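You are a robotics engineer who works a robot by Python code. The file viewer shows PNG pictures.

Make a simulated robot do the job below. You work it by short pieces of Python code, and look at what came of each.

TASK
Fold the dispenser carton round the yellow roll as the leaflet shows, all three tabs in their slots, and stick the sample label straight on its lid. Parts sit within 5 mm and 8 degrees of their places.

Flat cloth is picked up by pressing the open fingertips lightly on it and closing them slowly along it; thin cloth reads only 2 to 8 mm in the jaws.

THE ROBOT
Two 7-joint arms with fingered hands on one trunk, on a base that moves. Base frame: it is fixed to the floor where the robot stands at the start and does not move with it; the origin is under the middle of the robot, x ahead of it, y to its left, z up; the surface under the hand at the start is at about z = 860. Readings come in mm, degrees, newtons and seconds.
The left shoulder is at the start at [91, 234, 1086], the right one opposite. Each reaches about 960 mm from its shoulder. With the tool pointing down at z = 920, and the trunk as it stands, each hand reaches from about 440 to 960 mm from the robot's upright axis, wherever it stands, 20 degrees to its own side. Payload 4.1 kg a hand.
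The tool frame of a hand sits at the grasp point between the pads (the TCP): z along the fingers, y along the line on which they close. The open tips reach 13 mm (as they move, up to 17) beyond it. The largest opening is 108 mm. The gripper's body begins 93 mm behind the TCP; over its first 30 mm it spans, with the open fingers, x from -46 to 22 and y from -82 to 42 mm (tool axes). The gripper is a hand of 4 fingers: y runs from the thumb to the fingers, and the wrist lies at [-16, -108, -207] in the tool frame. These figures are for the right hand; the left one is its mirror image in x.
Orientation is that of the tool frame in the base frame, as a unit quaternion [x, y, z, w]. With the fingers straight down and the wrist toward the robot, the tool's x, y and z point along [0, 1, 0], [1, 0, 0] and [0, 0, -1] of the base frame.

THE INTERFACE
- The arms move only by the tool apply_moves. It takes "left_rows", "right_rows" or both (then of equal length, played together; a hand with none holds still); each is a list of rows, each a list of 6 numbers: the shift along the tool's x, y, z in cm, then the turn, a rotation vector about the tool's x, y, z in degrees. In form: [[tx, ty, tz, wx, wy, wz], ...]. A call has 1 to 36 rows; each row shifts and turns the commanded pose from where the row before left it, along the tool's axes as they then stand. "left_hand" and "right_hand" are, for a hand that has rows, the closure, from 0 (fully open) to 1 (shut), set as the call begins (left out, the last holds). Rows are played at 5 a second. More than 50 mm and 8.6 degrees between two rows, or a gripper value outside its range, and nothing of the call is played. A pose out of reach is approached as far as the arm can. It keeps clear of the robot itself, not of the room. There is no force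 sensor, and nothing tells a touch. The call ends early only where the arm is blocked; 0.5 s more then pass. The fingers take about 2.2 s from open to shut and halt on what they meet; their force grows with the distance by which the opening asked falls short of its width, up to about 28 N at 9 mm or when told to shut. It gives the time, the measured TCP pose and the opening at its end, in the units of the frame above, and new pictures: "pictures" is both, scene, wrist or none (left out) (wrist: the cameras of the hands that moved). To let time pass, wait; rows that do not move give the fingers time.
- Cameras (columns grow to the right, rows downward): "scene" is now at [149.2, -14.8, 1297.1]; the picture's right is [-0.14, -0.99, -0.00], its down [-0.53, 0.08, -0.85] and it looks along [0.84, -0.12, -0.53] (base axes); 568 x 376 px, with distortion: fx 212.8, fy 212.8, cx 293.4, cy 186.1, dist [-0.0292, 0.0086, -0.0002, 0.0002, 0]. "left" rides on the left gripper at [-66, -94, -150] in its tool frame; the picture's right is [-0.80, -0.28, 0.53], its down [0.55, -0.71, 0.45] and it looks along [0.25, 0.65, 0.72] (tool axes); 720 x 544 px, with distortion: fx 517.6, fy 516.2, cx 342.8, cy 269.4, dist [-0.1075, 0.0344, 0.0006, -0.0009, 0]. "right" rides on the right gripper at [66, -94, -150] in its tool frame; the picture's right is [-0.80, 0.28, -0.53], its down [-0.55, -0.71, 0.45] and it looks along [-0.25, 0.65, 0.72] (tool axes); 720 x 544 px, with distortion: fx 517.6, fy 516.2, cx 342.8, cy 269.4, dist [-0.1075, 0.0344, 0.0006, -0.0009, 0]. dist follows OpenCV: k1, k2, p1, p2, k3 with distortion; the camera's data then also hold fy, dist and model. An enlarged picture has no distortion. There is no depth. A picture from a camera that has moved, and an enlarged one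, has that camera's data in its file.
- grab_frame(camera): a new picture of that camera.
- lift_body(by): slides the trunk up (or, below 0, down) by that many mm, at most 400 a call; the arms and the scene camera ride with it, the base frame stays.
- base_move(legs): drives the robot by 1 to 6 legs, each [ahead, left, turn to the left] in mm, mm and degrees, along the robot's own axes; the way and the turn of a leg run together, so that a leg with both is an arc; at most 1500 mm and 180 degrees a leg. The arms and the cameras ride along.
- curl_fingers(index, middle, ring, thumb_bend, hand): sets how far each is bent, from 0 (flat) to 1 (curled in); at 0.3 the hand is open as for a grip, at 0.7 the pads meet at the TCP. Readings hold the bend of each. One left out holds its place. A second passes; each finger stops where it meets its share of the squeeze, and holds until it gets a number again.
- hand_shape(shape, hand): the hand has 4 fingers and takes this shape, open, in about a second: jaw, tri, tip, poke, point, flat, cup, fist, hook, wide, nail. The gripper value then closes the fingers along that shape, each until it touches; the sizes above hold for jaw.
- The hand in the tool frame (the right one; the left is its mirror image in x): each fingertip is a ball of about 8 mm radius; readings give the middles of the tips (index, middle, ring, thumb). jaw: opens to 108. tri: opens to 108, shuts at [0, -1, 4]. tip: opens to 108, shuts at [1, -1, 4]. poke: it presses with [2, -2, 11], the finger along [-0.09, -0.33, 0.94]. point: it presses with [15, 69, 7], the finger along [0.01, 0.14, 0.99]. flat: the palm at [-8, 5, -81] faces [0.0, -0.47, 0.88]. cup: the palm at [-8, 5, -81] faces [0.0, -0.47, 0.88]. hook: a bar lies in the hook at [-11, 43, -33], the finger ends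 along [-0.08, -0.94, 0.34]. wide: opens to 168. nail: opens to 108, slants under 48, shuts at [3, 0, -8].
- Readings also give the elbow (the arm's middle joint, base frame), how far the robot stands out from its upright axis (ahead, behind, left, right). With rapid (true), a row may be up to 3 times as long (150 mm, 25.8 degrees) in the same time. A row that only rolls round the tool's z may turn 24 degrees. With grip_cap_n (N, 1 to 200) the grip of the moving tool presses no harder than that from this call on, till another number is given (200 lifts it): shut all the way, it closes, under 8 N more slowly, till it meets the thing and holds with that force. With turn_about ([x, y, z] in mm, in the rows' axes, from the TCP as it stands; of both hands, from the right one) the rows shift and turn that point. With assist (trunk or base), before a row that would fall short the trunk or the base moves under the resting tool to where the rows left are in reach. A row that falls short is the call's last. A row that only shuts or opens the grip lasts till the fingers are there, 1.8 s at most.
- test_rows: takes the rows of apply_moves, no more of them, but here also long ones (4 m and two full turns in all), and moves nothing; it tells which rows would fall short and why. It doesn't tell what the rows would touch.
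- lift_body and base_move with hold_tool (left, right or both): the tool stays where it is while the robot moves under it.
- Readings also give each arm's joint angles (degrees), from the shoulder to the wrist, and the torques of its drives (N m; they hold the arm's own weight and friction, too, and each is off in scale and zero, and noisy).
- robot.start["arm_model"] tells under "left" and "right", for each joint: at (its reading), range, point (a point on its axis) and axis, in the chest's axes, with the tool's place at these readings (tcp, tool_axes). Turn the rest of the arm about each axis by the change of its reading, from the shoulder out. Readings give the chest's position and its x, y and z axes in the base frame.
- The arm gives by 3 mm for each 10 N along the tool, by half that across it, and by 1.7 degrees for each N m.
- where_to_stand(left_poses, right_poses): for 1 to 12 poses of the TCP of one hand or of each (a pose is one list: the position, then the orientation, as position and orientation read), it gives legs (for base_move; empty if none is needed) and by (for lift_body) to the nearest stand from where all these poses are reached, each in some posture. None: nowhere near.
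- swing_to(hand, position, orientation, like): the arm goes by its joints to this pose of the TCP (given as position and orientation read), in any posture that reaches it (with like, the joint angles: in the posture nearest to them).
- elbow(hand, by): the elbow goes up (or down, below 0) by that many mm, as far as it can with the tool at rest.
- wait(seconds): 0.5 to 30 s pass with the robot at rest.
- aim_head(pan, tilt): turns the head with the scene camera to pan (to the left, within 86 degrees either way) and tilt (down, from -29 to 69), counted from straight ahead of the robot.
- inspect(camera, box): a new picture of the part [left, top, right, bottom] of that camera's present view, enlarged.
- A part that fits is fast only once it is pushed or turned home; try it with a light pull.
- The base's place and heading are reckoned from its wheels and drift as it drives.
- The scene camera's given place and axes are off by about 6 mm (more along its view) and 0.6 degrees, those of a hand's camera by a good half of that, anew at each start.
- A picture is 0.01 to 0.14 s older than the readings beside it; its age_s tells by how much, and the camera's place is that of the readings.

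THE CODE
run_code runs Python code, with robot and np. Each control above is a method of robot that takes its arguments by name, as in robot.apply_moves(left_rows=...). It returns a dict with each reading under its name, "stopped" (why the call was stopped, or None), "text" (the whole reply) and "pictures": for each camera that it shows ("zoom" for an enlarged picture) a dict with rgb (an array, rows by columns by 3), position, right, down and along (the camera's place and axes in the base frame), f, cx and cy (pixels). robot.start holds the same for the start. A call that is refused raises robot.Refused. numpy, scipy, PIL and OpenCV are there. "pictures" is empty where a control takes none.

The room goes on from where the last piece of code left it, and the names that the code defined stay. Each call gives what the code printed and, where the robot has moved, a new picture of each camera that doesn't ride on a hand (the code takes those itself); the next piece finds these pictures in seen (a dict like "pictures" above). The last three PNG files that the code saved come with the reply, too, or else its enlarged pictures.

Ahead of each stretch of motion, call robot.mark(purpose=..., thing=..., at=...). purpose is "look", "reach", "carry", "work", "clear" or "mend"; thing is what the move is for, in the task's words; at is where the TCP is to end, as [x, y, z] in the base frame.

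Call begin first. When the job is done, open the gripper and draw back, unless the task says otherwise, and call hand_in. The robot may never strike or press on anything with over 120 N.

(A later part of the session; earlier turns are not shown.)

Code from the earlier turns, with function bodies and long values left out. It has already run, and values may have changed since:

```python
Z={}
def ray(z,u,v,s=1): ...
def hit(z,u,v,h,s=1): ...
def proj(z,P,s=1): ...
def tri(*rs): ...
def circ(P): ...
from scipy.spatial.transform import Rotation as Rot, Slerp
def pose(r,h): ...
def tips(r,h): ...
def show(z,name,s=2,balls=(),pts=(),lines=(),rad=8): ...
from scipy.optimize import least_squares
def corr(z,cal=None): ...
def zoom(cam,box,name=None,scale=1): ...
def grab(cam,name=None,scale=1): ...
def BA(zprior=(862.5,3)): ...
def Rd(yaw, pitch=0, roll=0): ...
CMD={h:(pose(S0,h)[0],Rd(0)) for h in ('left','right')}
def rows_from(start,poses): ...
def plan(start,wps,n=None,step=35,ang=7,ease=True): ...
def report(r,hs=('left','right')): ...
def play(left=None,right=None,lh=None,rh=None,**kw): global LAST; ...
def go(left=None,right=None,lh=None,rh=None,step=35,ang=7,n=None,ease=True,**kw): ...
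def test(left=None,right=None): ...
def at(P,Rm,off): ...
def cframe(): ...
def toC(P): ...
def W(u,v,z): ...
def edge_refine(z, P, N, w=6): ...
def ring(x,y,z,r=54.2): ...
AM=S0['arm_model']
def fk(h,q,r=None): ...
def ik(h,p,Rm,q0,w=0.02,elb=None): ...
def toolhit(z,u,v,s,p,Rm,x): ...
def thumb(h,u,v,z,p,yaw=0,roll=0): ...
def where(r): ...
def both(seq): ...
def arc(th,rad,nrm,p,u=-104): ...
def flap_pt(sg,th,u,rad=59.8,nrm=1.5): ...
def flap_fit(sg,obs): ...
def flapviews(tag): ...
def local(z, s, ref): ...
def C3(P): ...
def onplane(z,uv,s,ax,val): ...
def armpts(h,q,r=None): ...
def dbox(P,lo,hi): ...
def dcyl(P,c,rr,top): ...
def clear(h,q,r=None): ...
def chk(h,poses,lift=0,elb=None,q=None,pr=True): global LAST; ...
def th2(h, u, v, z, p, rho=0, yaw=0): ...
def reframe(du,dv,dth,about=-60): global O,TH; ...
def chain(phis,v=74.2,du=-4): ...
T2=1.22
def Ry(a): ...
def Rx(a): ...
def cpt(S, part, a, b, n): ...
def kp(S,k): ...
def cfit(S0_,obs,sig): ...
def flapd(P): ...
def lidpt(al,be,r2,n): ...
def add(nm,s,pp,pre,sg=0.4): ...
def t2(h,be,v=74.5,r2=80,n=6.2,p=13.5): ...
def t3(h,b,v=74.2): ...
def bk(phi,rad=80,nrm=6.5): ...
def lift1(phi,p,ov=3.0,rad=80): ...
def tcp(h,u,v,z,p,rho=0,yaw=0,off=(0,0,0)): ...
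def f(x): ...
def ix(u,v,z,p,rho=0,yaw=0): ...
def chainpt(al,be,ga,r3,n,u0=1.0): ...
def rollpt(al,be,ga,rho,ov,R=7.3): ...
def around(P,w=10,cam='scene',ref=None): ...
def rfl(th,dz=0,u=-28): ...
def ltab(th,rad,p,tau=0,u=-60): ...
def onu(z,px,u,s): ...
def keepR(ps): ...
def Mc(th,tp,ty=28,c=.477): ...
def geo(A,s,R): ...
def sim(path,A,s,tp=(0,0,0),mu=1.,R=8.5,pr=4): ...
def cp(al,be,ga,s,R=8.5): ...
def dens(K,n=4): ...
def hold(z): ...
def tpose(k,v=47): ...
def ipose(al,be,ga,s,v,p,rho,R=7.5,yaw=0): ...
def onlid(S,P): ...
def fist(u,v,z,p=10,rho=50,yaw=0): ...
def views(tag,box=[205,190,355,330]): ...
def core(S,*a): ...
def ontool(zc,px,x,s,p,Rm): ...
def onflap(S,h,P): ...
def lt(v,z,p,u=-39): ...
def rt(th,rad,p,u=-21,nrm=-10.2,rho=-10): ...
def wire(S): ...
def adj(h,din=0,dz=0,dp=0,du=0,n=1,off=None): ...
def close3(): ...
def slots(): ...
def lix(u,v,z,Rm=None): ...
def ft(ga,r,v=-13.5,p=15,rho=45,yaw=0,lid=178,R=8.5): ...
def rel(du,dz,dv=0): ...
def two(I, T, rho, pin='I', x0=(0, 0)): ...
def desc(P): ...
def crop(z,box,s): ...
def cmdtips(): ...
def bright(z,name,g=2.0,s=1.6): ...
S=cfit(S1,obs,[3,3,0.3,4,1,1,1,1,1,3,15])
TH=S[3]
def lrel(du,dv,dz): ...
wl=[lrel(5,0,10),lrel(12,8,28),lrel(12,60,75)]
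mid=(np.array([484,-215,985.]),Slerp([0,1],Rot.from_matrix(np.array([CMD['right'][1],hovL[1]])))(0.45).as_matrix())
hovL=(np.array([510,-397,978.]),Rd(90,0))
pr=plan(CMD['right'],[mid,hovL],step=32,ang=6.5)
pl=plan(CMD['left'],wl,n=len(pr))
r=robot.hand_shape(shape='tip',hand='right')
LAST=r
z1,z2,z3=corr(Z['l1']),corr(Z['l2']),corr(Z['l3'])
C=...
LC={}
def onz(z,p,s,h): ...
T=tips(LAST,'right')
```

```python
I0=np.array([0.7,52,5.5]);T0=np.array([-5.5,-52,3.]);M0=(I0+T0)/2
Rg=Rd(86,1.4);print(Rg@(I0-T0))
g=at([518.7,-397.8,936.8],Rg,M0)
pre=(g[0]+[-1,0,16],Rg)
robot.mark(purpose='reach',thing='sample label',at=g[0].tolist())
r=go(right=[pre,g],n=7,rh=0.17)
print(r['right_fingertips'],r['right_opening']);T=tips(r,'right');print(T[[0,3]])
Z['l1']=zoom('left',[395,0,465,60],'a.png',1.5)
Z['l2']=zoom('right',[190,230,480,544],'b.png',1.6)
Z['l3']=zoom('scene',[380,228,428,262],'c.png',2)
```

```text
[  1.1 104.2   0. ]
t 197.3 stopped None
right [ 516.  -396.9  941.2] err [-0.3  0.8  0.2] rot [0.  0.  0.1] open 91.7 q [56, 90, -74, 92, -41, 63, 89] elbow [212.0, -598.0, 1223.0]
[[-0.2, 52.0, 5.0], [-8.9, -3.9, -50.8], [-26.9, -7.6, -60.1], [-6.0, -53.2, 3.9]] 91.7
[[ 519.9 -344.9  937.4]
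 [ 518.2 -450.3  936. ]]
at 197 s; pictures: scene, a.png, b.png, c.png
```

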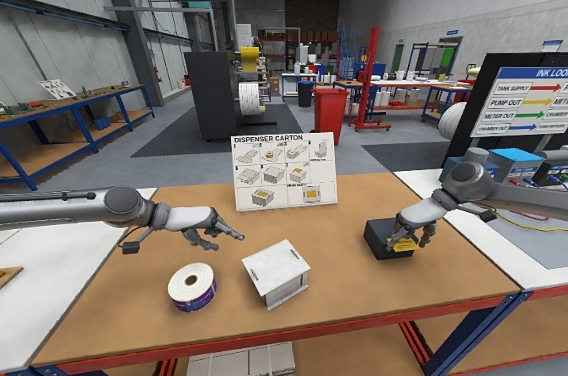

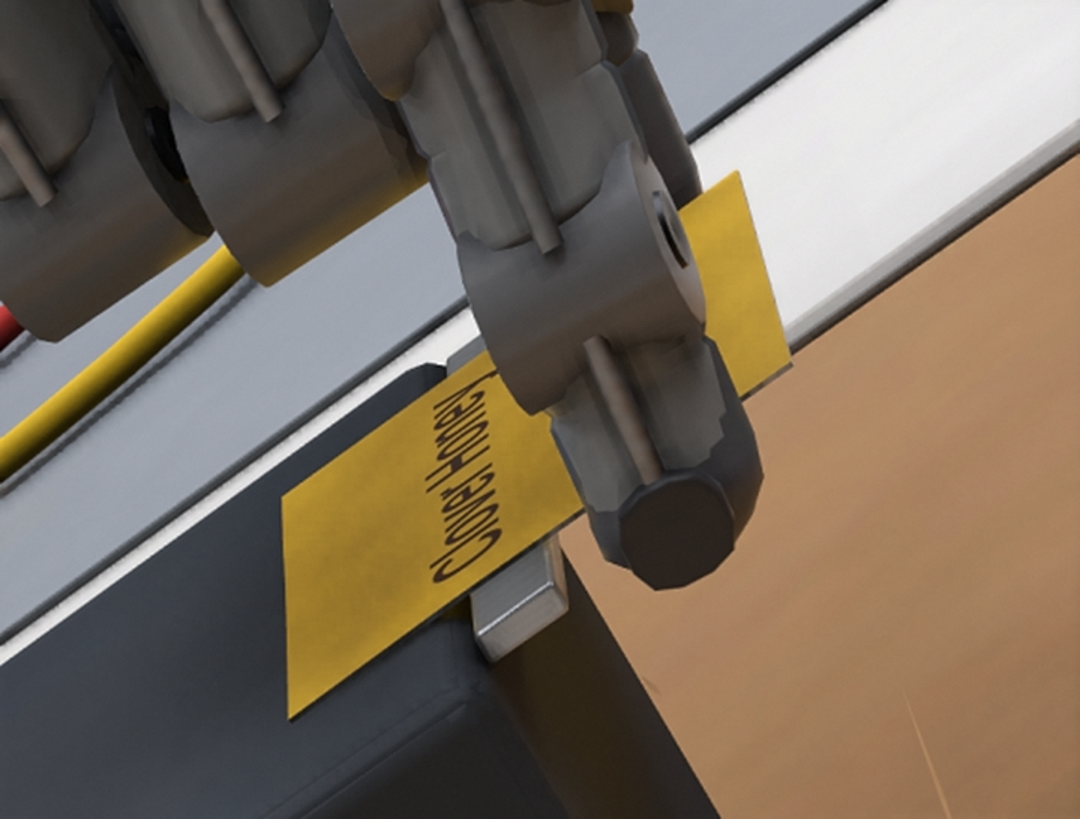

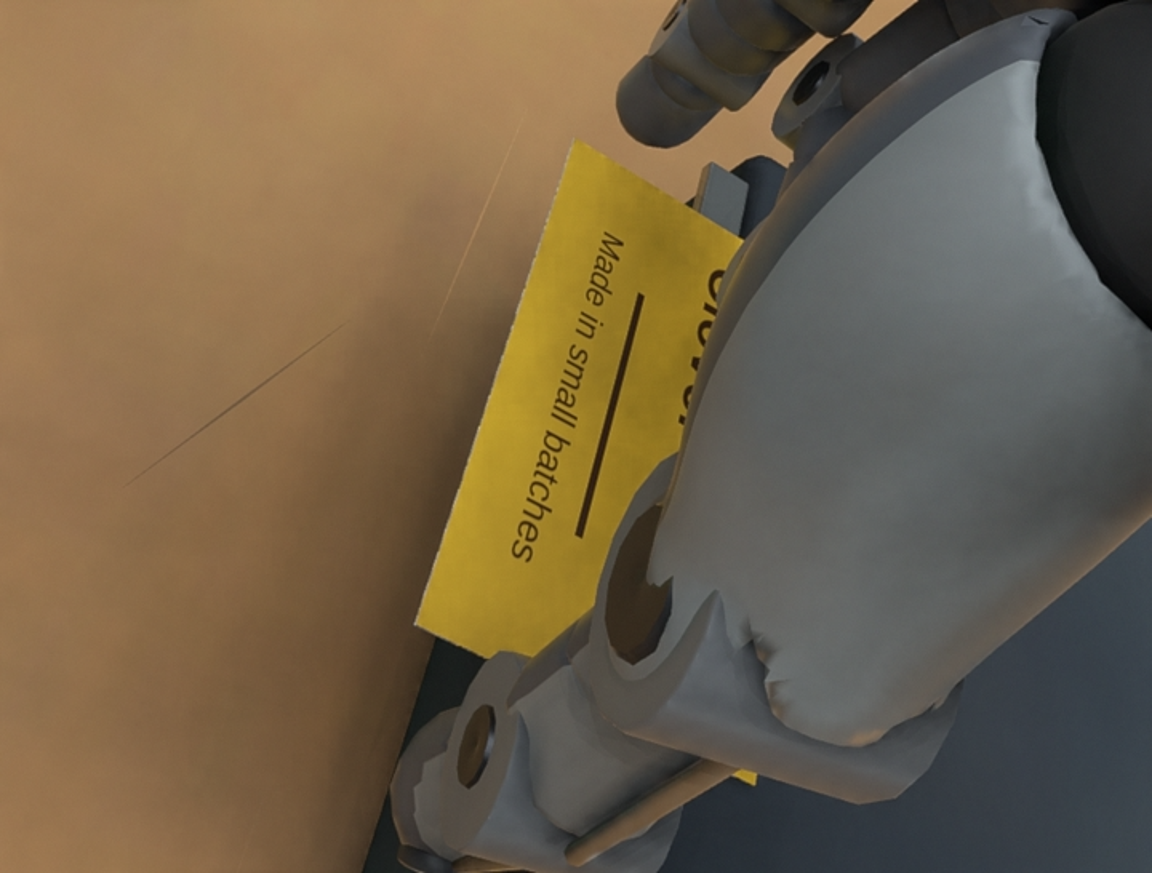

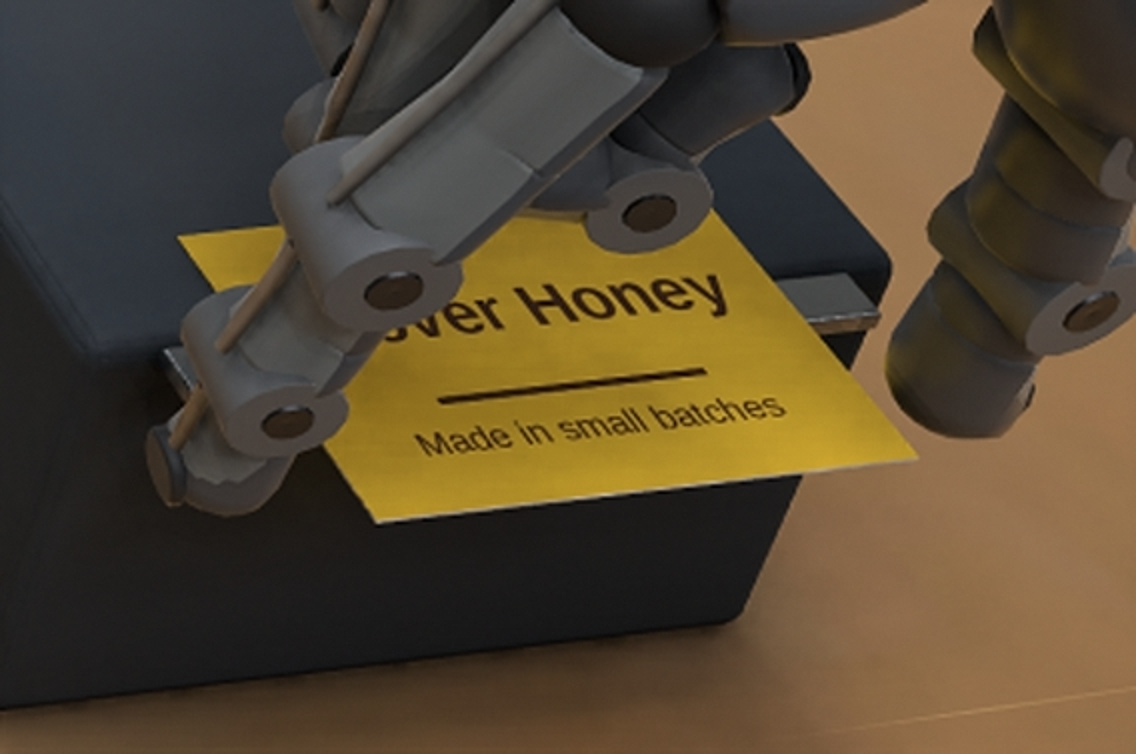

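```python
LP={'FL':(-25,38),'FR':(-25,-38),'RL':(25,38),'RR':(25,-38),'bL':(-7.6,19),'bR':(-7.6,-19)}
def lfit(obs,x0,sig=(20,20,20,10,10,10)):
    Zc=[(corr(z),s,pp) for z,s,pp in obs];x0=np.array(x0,float)
    def P(x,k): return x[:3]+Rot.from_euler('ZYX',x[3:6],degrees=True).as_matrix()@[*LP[k],0]
    def f(x):
        o=[]
        for z,s,pp in Zc:
            for k,p in pp.items():
                Q=P(x,k);o+=list((proj(z,Q,s)[0]-p)/(z['f']*s)*((Q-z['position'])@z['along'])/0.3)
        return np.r_[o,(x-x0)/np.array(sig)]
    s=least_squares(f,x0,loss='soft_l1',f_scale=2);print('label',np.round(s.x,1),'rms mm',(np.sqrt(np.mean(s.fun[:-6]**2))*0.3).round(2));return s.x
o2=(Z['l2'],1.6,{'FL':(574,139),'FR':(415,624),'RR':(756,785),'bL':(641,294),'bR':(580,537)})
o3=(Z['l3'],2,{'FL':(377,523),'FR':(919,458),'RL':(177,236),'bL':(439,401),'bR':(707,371)})
x0=[531.7,-398.4,937,-0.8,0,0]
lfit([o2],x0,(20,20,20,10,.3,.3));lfit([o3],x0,(20,20,20,10,.3,.3));LB=lfit([o2,o3],x0,(20,20,20,10,.3,.3))
show(corr(Z['l1']),'a.png',1.2,balls=[T[0]],rad=7.5);show(corr(Z['l3']),'b.png',1.6,balls=[T[0],T[3]],rad=8);show(corr(Z['l2']),'c.png',1.3,balls=[T[0],T[3]],rad=8)
```

```text
label [ 533.3 -396.8  935.8   -0.6   -0.1   -0.1] rms mm 0.13
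label [ 531.1 -397.8  937.3   -0.6   -0.    -0.1] rms mm 0.14
label [ 531.7 -397.9  937.4   -0.4   -0.1   -0.4] rms mm 0.52
at 197 s; pictures: a.png, b.png, c.png
```

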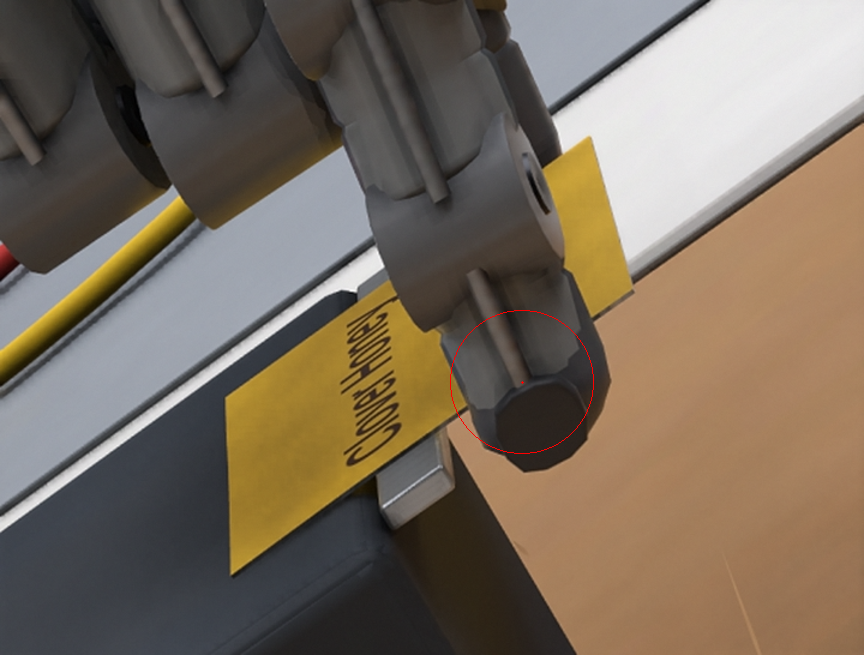

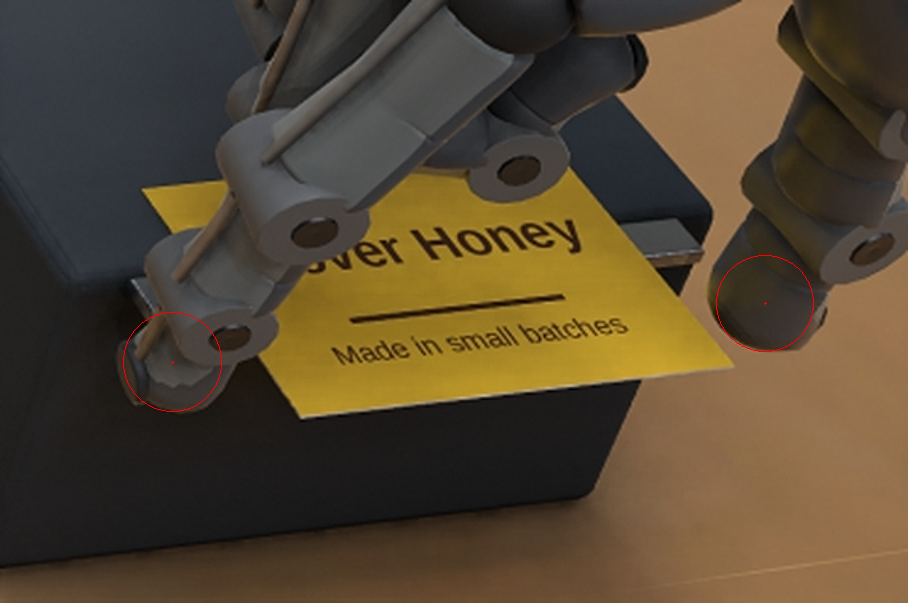

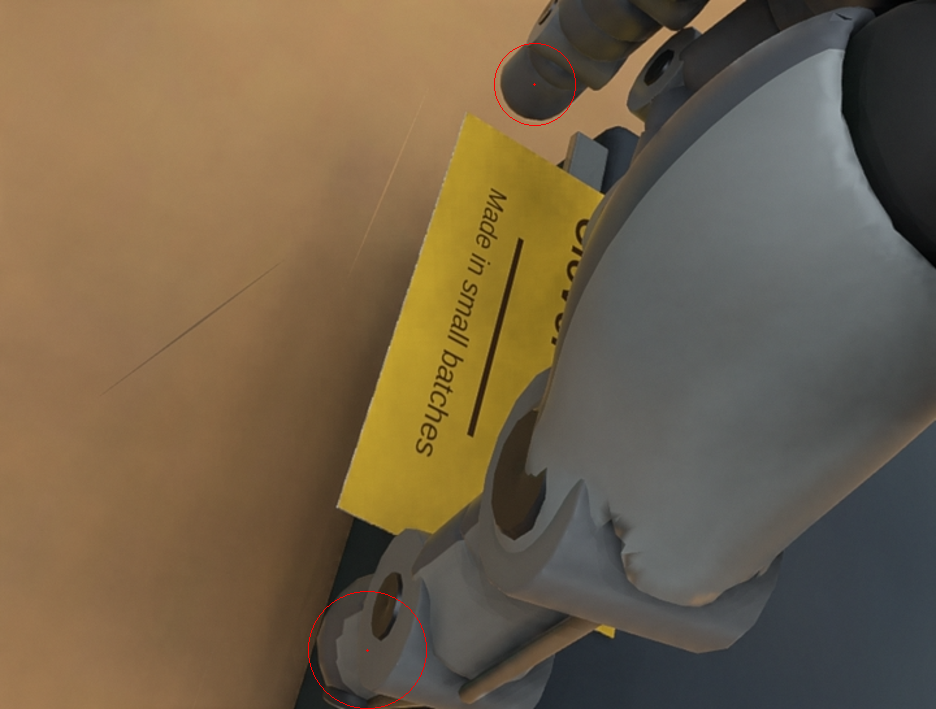

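```python
robot.mark(purpose='reach',thing='sample label',at=CMD['right'][0].tolist())
r=play(right=[CMD['right']]*3,rh=0.37,grip_cap_n=4)
print(r['right_fingertips'],r['right_opening']);T=tips(r,'right');print(T[[0,3]])
def labviews():
    Z['l1']=zoom('left',[385,0,475,70],'a.png',1.5)
    Z['l2']=zoom('right',[190,230,480,544],'b.png',1.6)
    Z['l3']=zoom('scene',[378,226,430,266],'c.png',2)
labviews()
```

```text
t 199.2 stopped None
right [ 515.5 -397.2  940.4] err [-0.8  0.5 -0.6] rot [0.1 0.3 0.2] open 64.0 q [56, 91, -74, 92, -41, 63, 89] elbow [209.0, -602.0, 1225.0]
[[0.9, 38.4, 5.5], [-9.1, -4.2, -57.9], [-27.7, -6.5, -66.0], [-3.7, -38.8, 2.6]] 64.0
[[ 517.4 -358.7  935.7]
 [ 516.3 -436.1  936.9]]
at 199 s; pictures: scene, a.png, b.png, c.png
```

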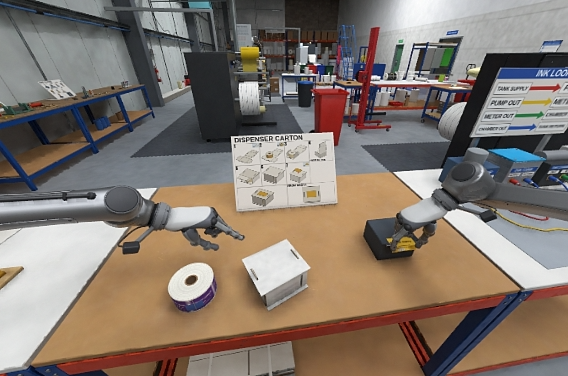

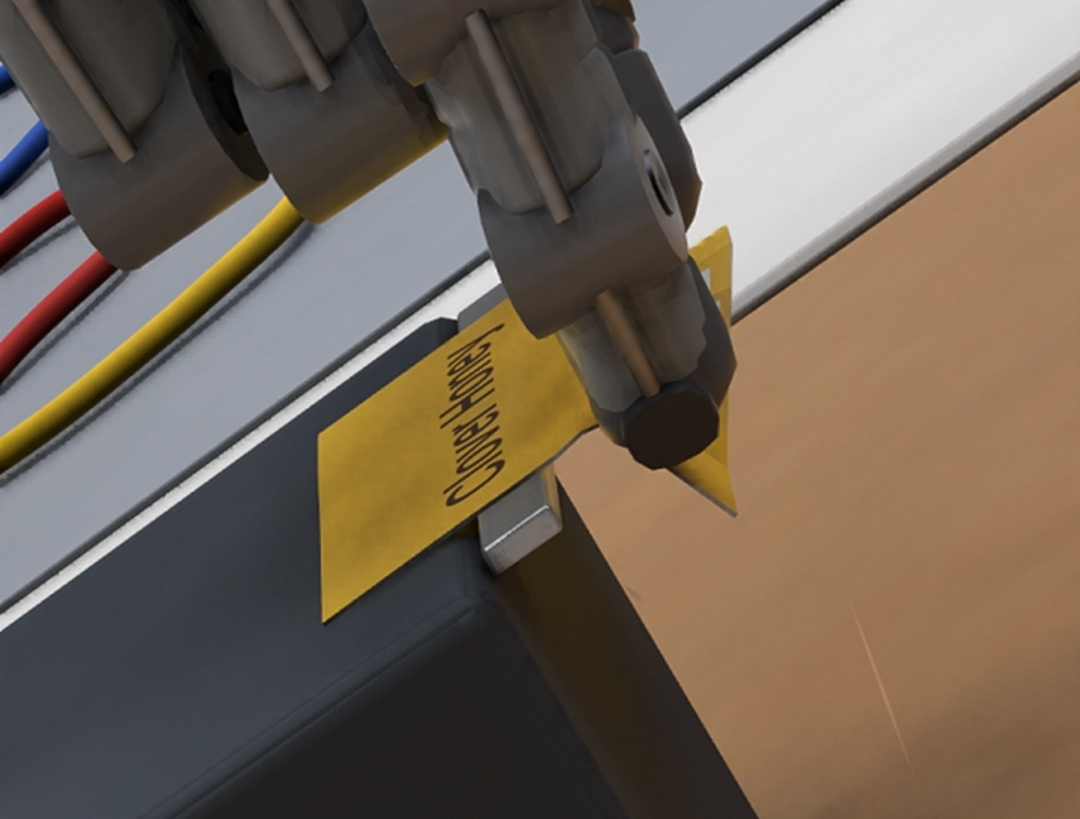

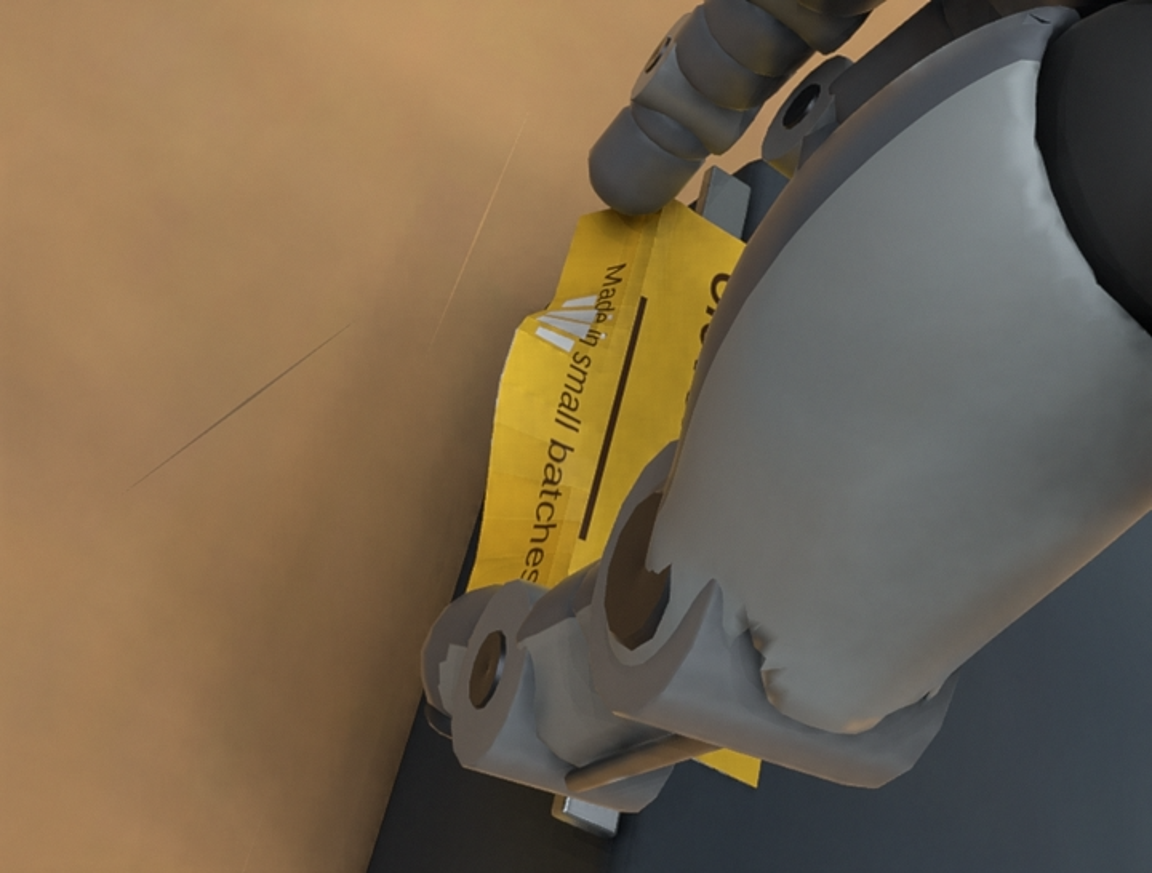

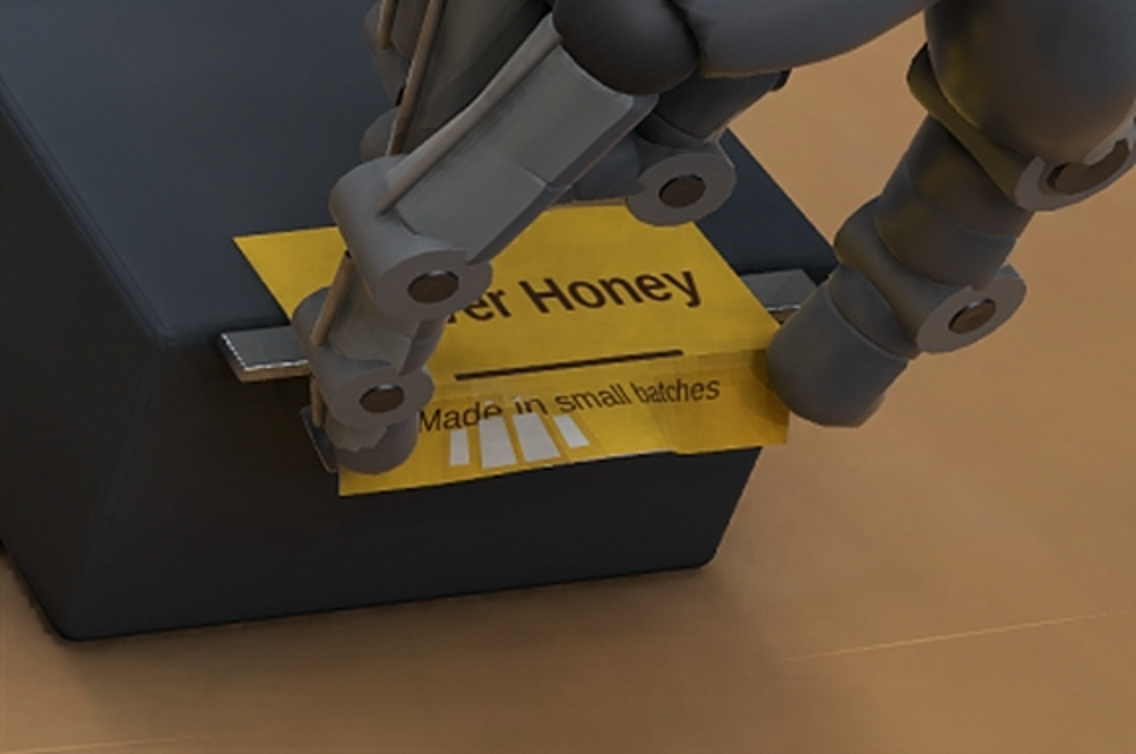

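```python
p0,R0=CMD['right']
robot.mark(purpose='mend',thing='sample label',at=(p0+[-4,0,22]).tolist())
r=play(right=[(p0,R0),(p0+[0,0,2],R0),(p0+[-1,0,8],R0),(p0+[-3,0,16],R0),(p0+[-4,0,22],R0)],rh=0.17)
print(r['right_fingertips'],r['right_opening'])
labviews()
```

```text
t 201.0 stopped None
right [ 512.2 -397.1  962.7] err [-0.1  0.6 -0.3] rot [0.1 0.3 0.1] open 93.5 q [57, 92, -73, 93, -41, 65, 91] elbow [203.0, -599.0, 1230.0]
[[-0.8, 51.9, 4.4], [-9.8, -3.8, -51.0], [-27.0, -8.1, -59.7], [-5.6, -53.2, 3.7]] 93.5
at 201 s; pictures: scene, a.png, b.png, c.png
```

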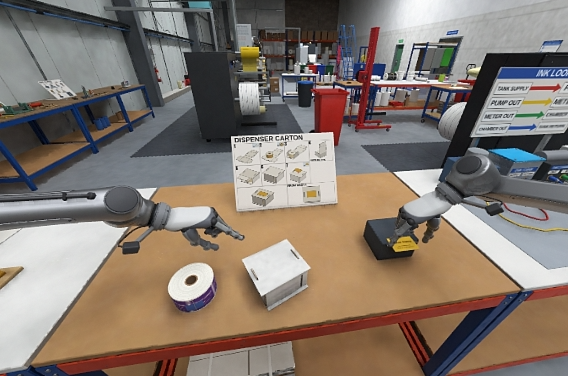

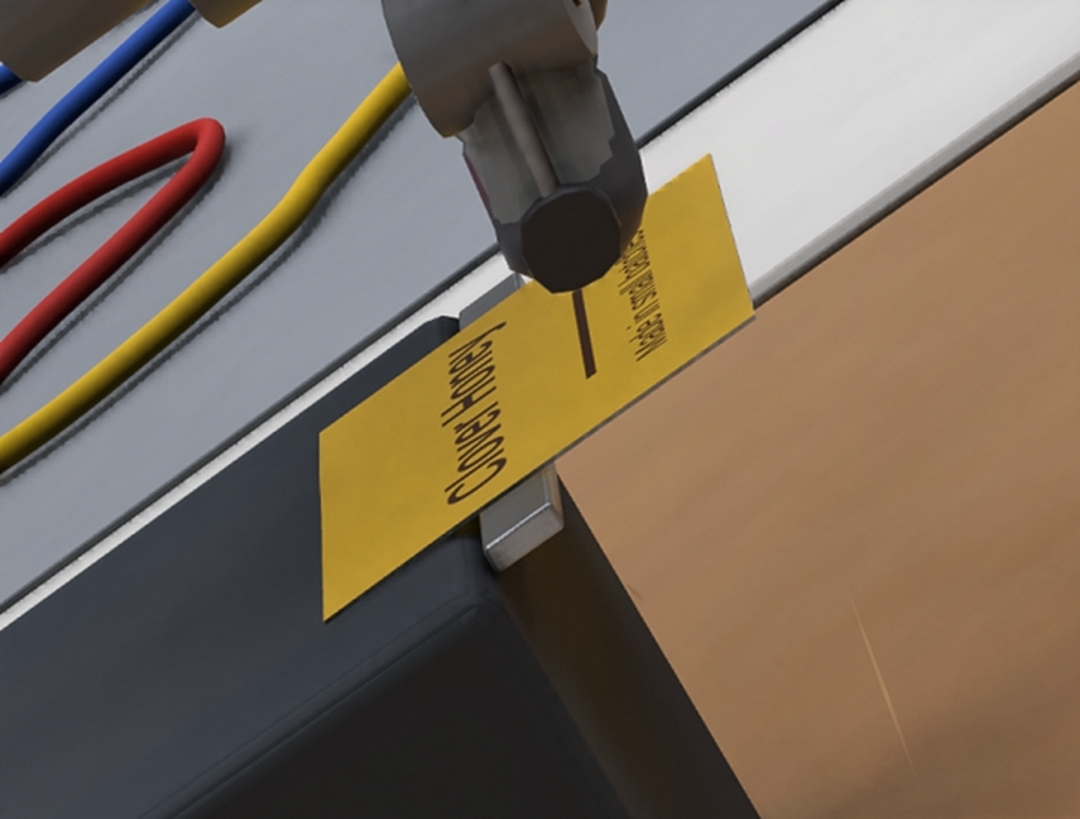

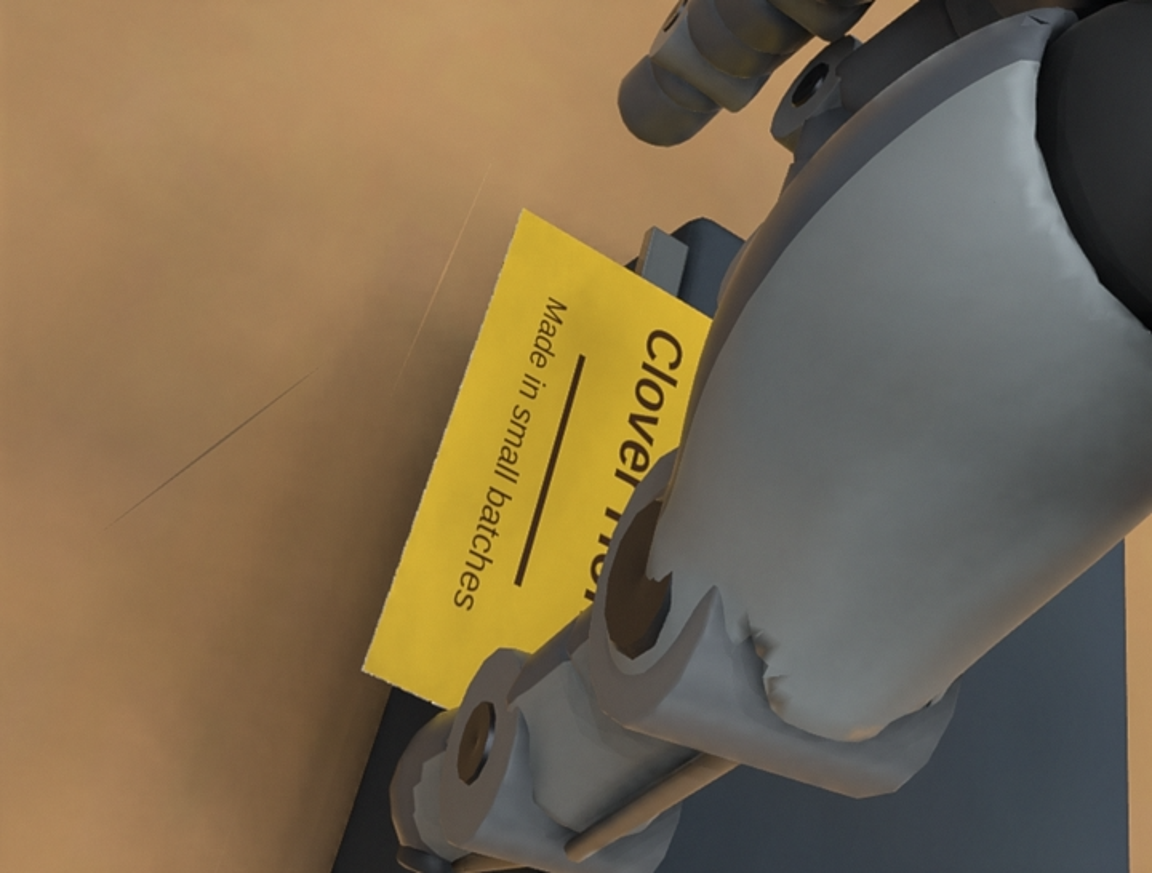

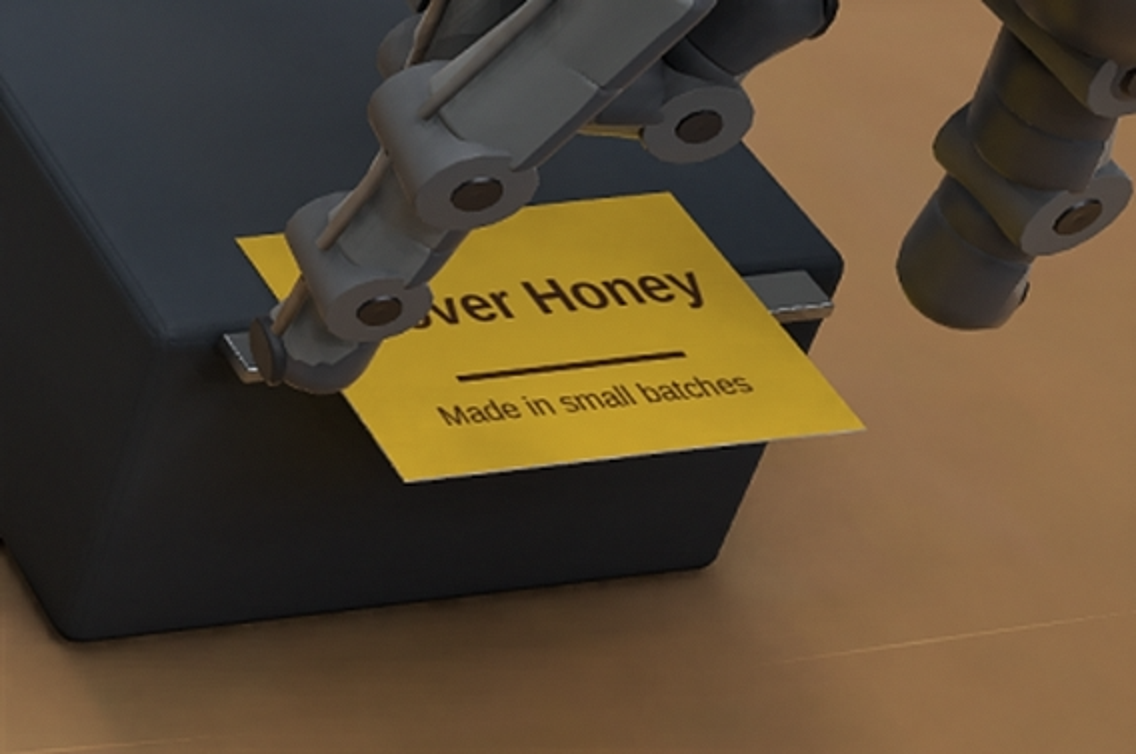

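```python
S1=S.copy();S1[10]=90;S1[9]=90;S1[4]=0
obs=[(Z['LP'],1.3,{'lidFL_o':(845,192),'lidFR_o':(645,145),'lidNR_o':(469,289),'lidNL_o':(580,413),'sl1_o':(741,260),'baseFL':(888,291)})]
Z['cs']=zoom('scene',[232,230,322,318],'a.png',2)
Z['cl']=zoom('left',[350,100,700,400],'b.png',1.6)
print(AM['right']['range'])
for pit in(-55,-62,-70):
    print(pit)
    Ra=Rd(179.4,pit);Rb=Rd(TH+180,pit)
    pa=plan(CMD['right'],[(np.array([480,-398,950.]),Ra)],step=32,ang=8)
    q=chk('right',pa[:-1],pr=False);q=chk('right',[pa[-1],(np.array([512,-398,940.]),Ra)],q=q)
    pb=plan((np.array([500,-398,970.]),Ra),[(W(-78,0,945),Rb)],step=60)
    q=chk('right',pb[:-1],q=q,pr=False);chk('right',pb[-1:],q=q)
    test(right=[pa[len(pa)//2],pa[-1],(np.array([512,-398,940.]),Ra),(np.array([500,-398,980.]),Ra),(W(-78,0,980),Rb),(W(-78,0,945),Rb)])
```

```text
[[-66.0, 170.0], [-23.0, 147.0], [-147.0, 147.0], [2.0, 144.0], [-164.0, 164.0], [-115.0, 115.0], [-172.0, 172.0]]
-55
right [ 480. -398.  950.] [  61.  101.  -72.  127. -100.   59.   47.] 0.0 elb 1274 [(109, 'hand', 'table'), (129, 'hand', 'label')]
right [ 512. -398.  940.] [  61.   96.  -72.  121. -100.   59.   45.] 0.0 elb 1258 [(96, 'hand', 'label'), (99, 'hand', 'table')]
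right [511. -32. 945.] [  79.   44.  -73.  119. -109.   81.   68.] 0.0 elb 1183 [(81, 'hand', 'roll'), (100, 'hand', 'flap')]
every row is in reach
right fingertips at the last pose, as now bent (base frame): [[487.0, -42.0, 898.0], [471.0, -39.0, 977.0], [459.0, -25.0, 986.0], [538.0, -13.0, 986.0]]
-62
right [ 480. -398.  950.] [  59.  103.  -72.  131. -109.   53.   53.] 0.0 elb 1278 [(98, 'hand', 'table'), (128, 'hand', 'label')]
right [ 512. -398.  940.] [  60.   98.  -73.  125. -109.   54.   52.] 0.0 elb 1262 [(86, 'hand', 'table'), (95, 'hand', 'label')]
right [511. -32. 945.] [  77.   44.  -72.  124. -118.   81.   73.] 0.0 elb 1172 [(75, 'hand', 'roll'), (91, 'hand', 'table')]
every row is in reach
right fingertips at the last pose, as now bent (base frame): [[492.0, -40.0, 896.0], [467.0, -41.0, 972.0], [455.0, -27.0, 980.0], [533.0, -15.0, 990.0]]
-70
right [ 480. -398.  950.] [  57.  104.  -73.  135. -122.   48.   64.] 0.0 elb 1280 [(84, 'hand', 'table'), (127, 'hand', 'label')]
right [ 512. -398.  940.] [  58.   99.  -73.  130. -122.   49.   62.] 0.0 elb 1264 [(72, 'hand', 'table'), (95, 'hand', 'label')]
right [511. -32. 945.] [  74.   45.  -72.  129. -129.   82.   77.] 0.0 elb 1155 [(70, 'hand', 'roll'), (77, 'hand', 'table')]
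every row is in reach
right fingertips at the last pose, as now bent (base frame): [[498.0, -37.0, 893.0], [464.0, -42.0, 966.0], [450.0, -29.0, 973.0], [527.0, -17.0, 994.0]]
at 201 s; pictures: scene, a.png, b.png
```

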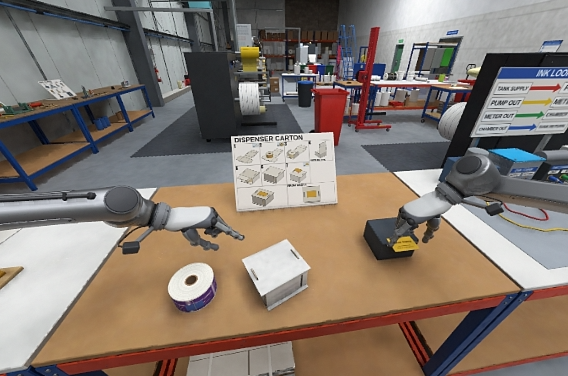

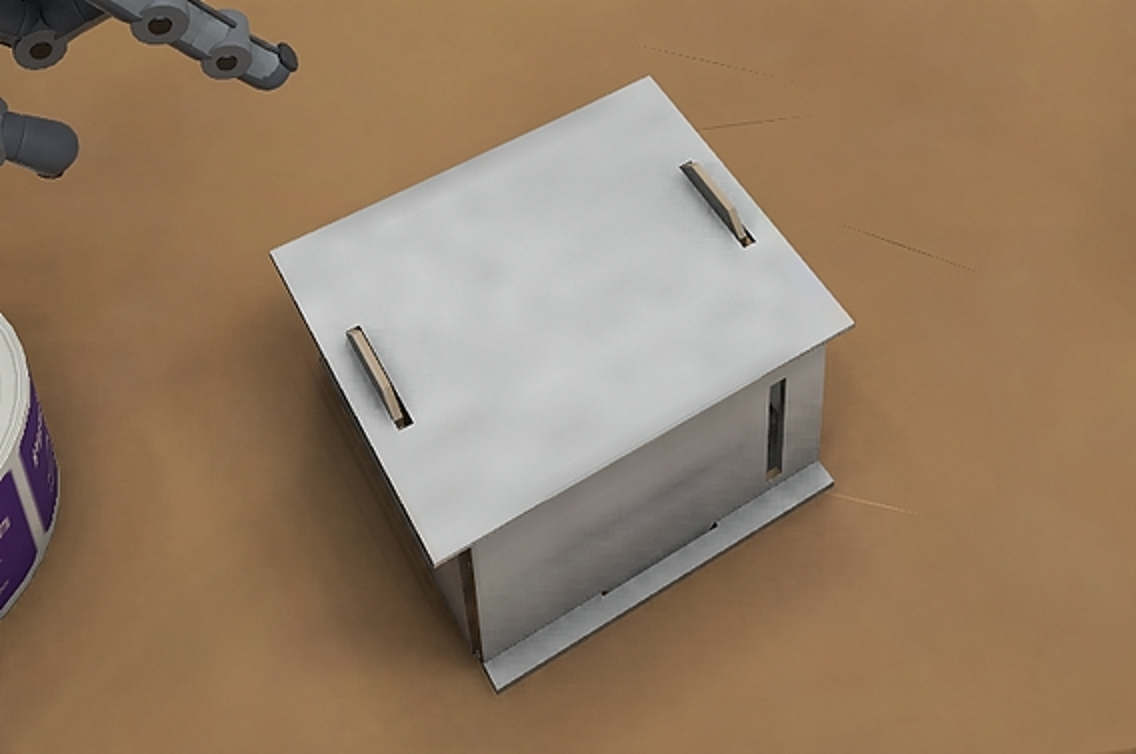

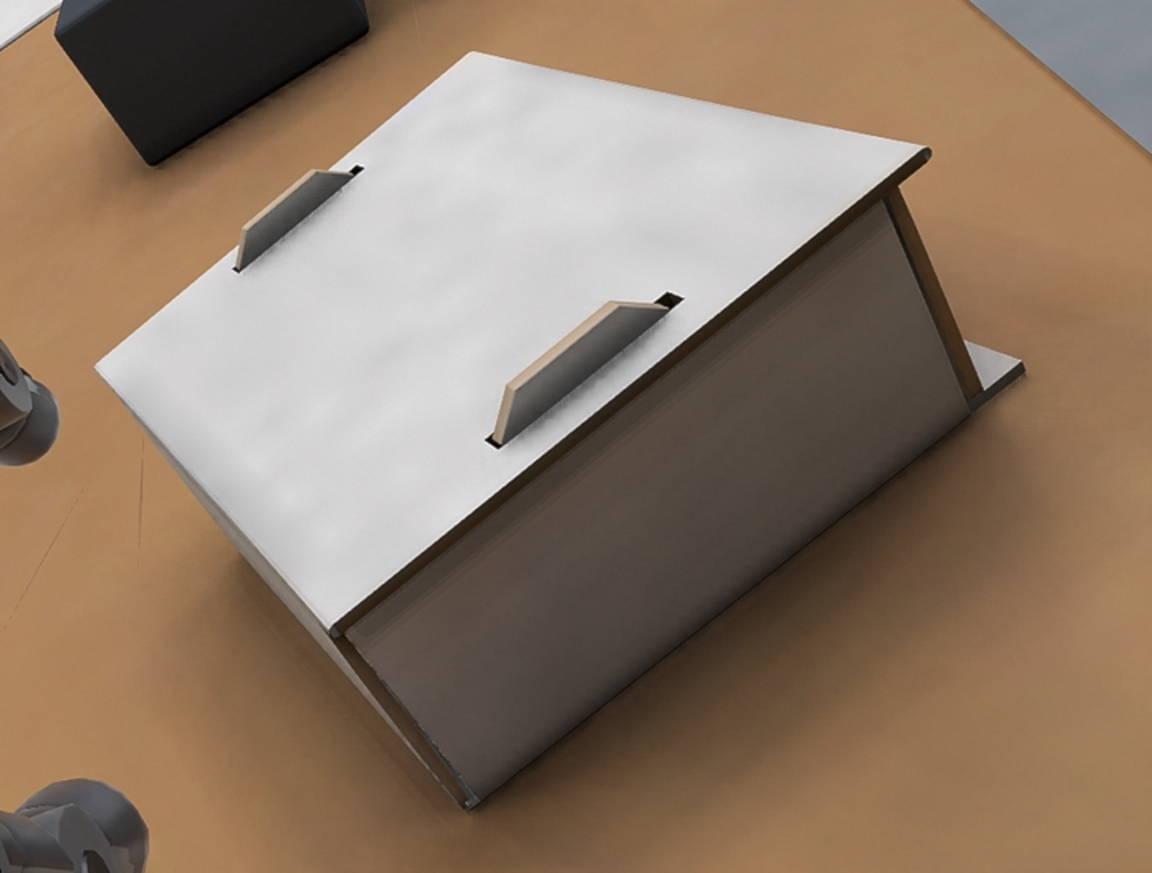

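```python
obs=[(Z['cl'],1.6,{'lidFL_o':(928,147),'lidFR_o':(471,51),'lidNR_o':(95,368),'lidNL_o':(329,628),'sl1_o':(685,298),'sl2_o':(668,292),'sl3_o':(484,438),'sl4_o':(498,449),'baseFL':(1023,362)}),
(Z['cs'],2,{'lidFL_o':(435,565),'lidFR_o':(855,322),'lidNL_o':(270,252),'lidNR_o':(650,75),'baseFL':(497,689),'baseFR':(833,483),'sl1_o':(398,430),'sl2_o':(413,423),'sr1_o':(743,248),'sr2_o':(757,241)})]
S=cfit(S1,obs,[3,3,0.3,4,0.2,0.2,1,1,1,3,3]);O=np.array(S[:2]);TH=S[3]
LIDC=cpt(S,'lid',61.5,0,-T2);print(LIDC,toC(LIDC))
Ra=Rd(179.4,-62)
Rmid=Slerp([0,1],Rot.from_matrix(np.array([CMD['right'][1],Ra])))
wp=[(np.array([488,-398,982.]),Rmid(0.25).as_matrix()),(np.array([470,-398,975.]),Rmid(0.65).as_matrix()),(np.array([486,-398,943.]),Ra)]
pr=plan(CMD['right'],wp,step=30,ang=8);print(len(pr))
for p,Rm in pr[::2]: print(np.round(p),[np.round(p+Rm@x) for x in ([0,40,6],[-4,-40,3])])
test(right=pr)
```

```text
x 582.7±0.6, y -0.3±0.6, z 862.5±0.3, yaw 23.9±0.1, tilt 0.3±0.2, roll 0.1±0.1, L 89.4±1.0, R 91.1±1.0, back 89.4±0.3, lid 90.1±0.3, front 90.0±3.0 cams [-0.  -0.2 -0.1  0.   0.2  0.5]
   off scene lidFL_o [-0.4 -1. ]
[526.9 -25.1 925. ] [-61.1  -0.1]
17
[ 508. -398.  967.] [array([ 508., -358.,  961.]), array([ 511., -438.,  965.])]
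[ 497. -398.  977.] [array([ 493., -359.,  967.]), array([ 506., -437.,  979.])]
[ 487. -398.  982.] [array([ 478., -362.,  967.]), array([ 503., -435.,  989.])]
[ 479. -398.  981.] [array([ 465., -366.,  960.]), array([ 500., -430.,  994.])]
[ 472. -398.  978.] [array([ 455., -372.,  952.]), array([ 497., -423.,  998.])]
[ 470. -398.  974.] [array([ 451., -380.,  943.]), array([ 497., -415.,  999.])]
[ 473. -398.  965.] [array([ 455., -387.,  931.]), array([ 499., -407.,  995.])]
[ 479. -398.  954.] [array([ 463., -393.,  917.]), array([ 503., -400.,  986.])]
[ 486. -398.  943.] [array([ 473., -398.,  905.]), array([ 507., -394.,  977.])]
every row is in reach
right fingertips at the last pose, as now bent (base frame): [[465.0, -397.0, 893.0], [443.0, -388.0, 970.0], [437.0, -370.0, 978.0], [513.0, -392.0, 988.0]]
at 201 s; pictures: scene
```

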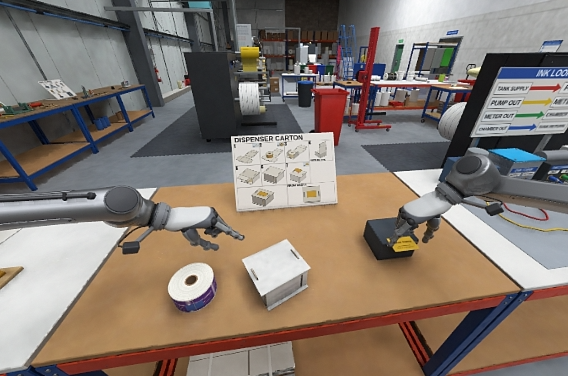

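```python
wp[-1]=(np.array([492,-398,941.]),Ra)
pr=plan(CMD['right'],wp,step=30,ang=8)
robot.mark(purpose='reach',thing='sample label',at=wp[-1][0].tolist())
r=play(right=pr,rh=0.74,grip_cap_n=12)
print(r['right_fingertips'],r['right_opening']);T=tips(r,'right');print(T[[0,3]])
Z['l1']=zoom('left',[385,0,485,75],'a.png',1.5)
Z['l2']=grab('right','b.png',1.3)
Z['l3']=zoom('scene',[370,215,450,280],'c.png',2)
```

```text
t 204.9 stopped None
right [ 491.  -397.6  940.4] err [-1.   0.4 -0.6] rot [ 0.2 -0.1 -0.2] open 26.8 q [56, 101, -69, 130, -110, 53, 53] elbow [151.0, -605.0, 1267.0]
[[0.1, 20.1, 4.3], [-9.8, -3.8, -51.0], [-27.0, -8.1, -59.7], [-1.0, -21.5, 3.1]] 26.8
[[ 485.4 -397.7  920.6]
 [ 503.8 -396.6  958. ]]
at 205 s; pictures: scene, a.png, b.png, c.png
```

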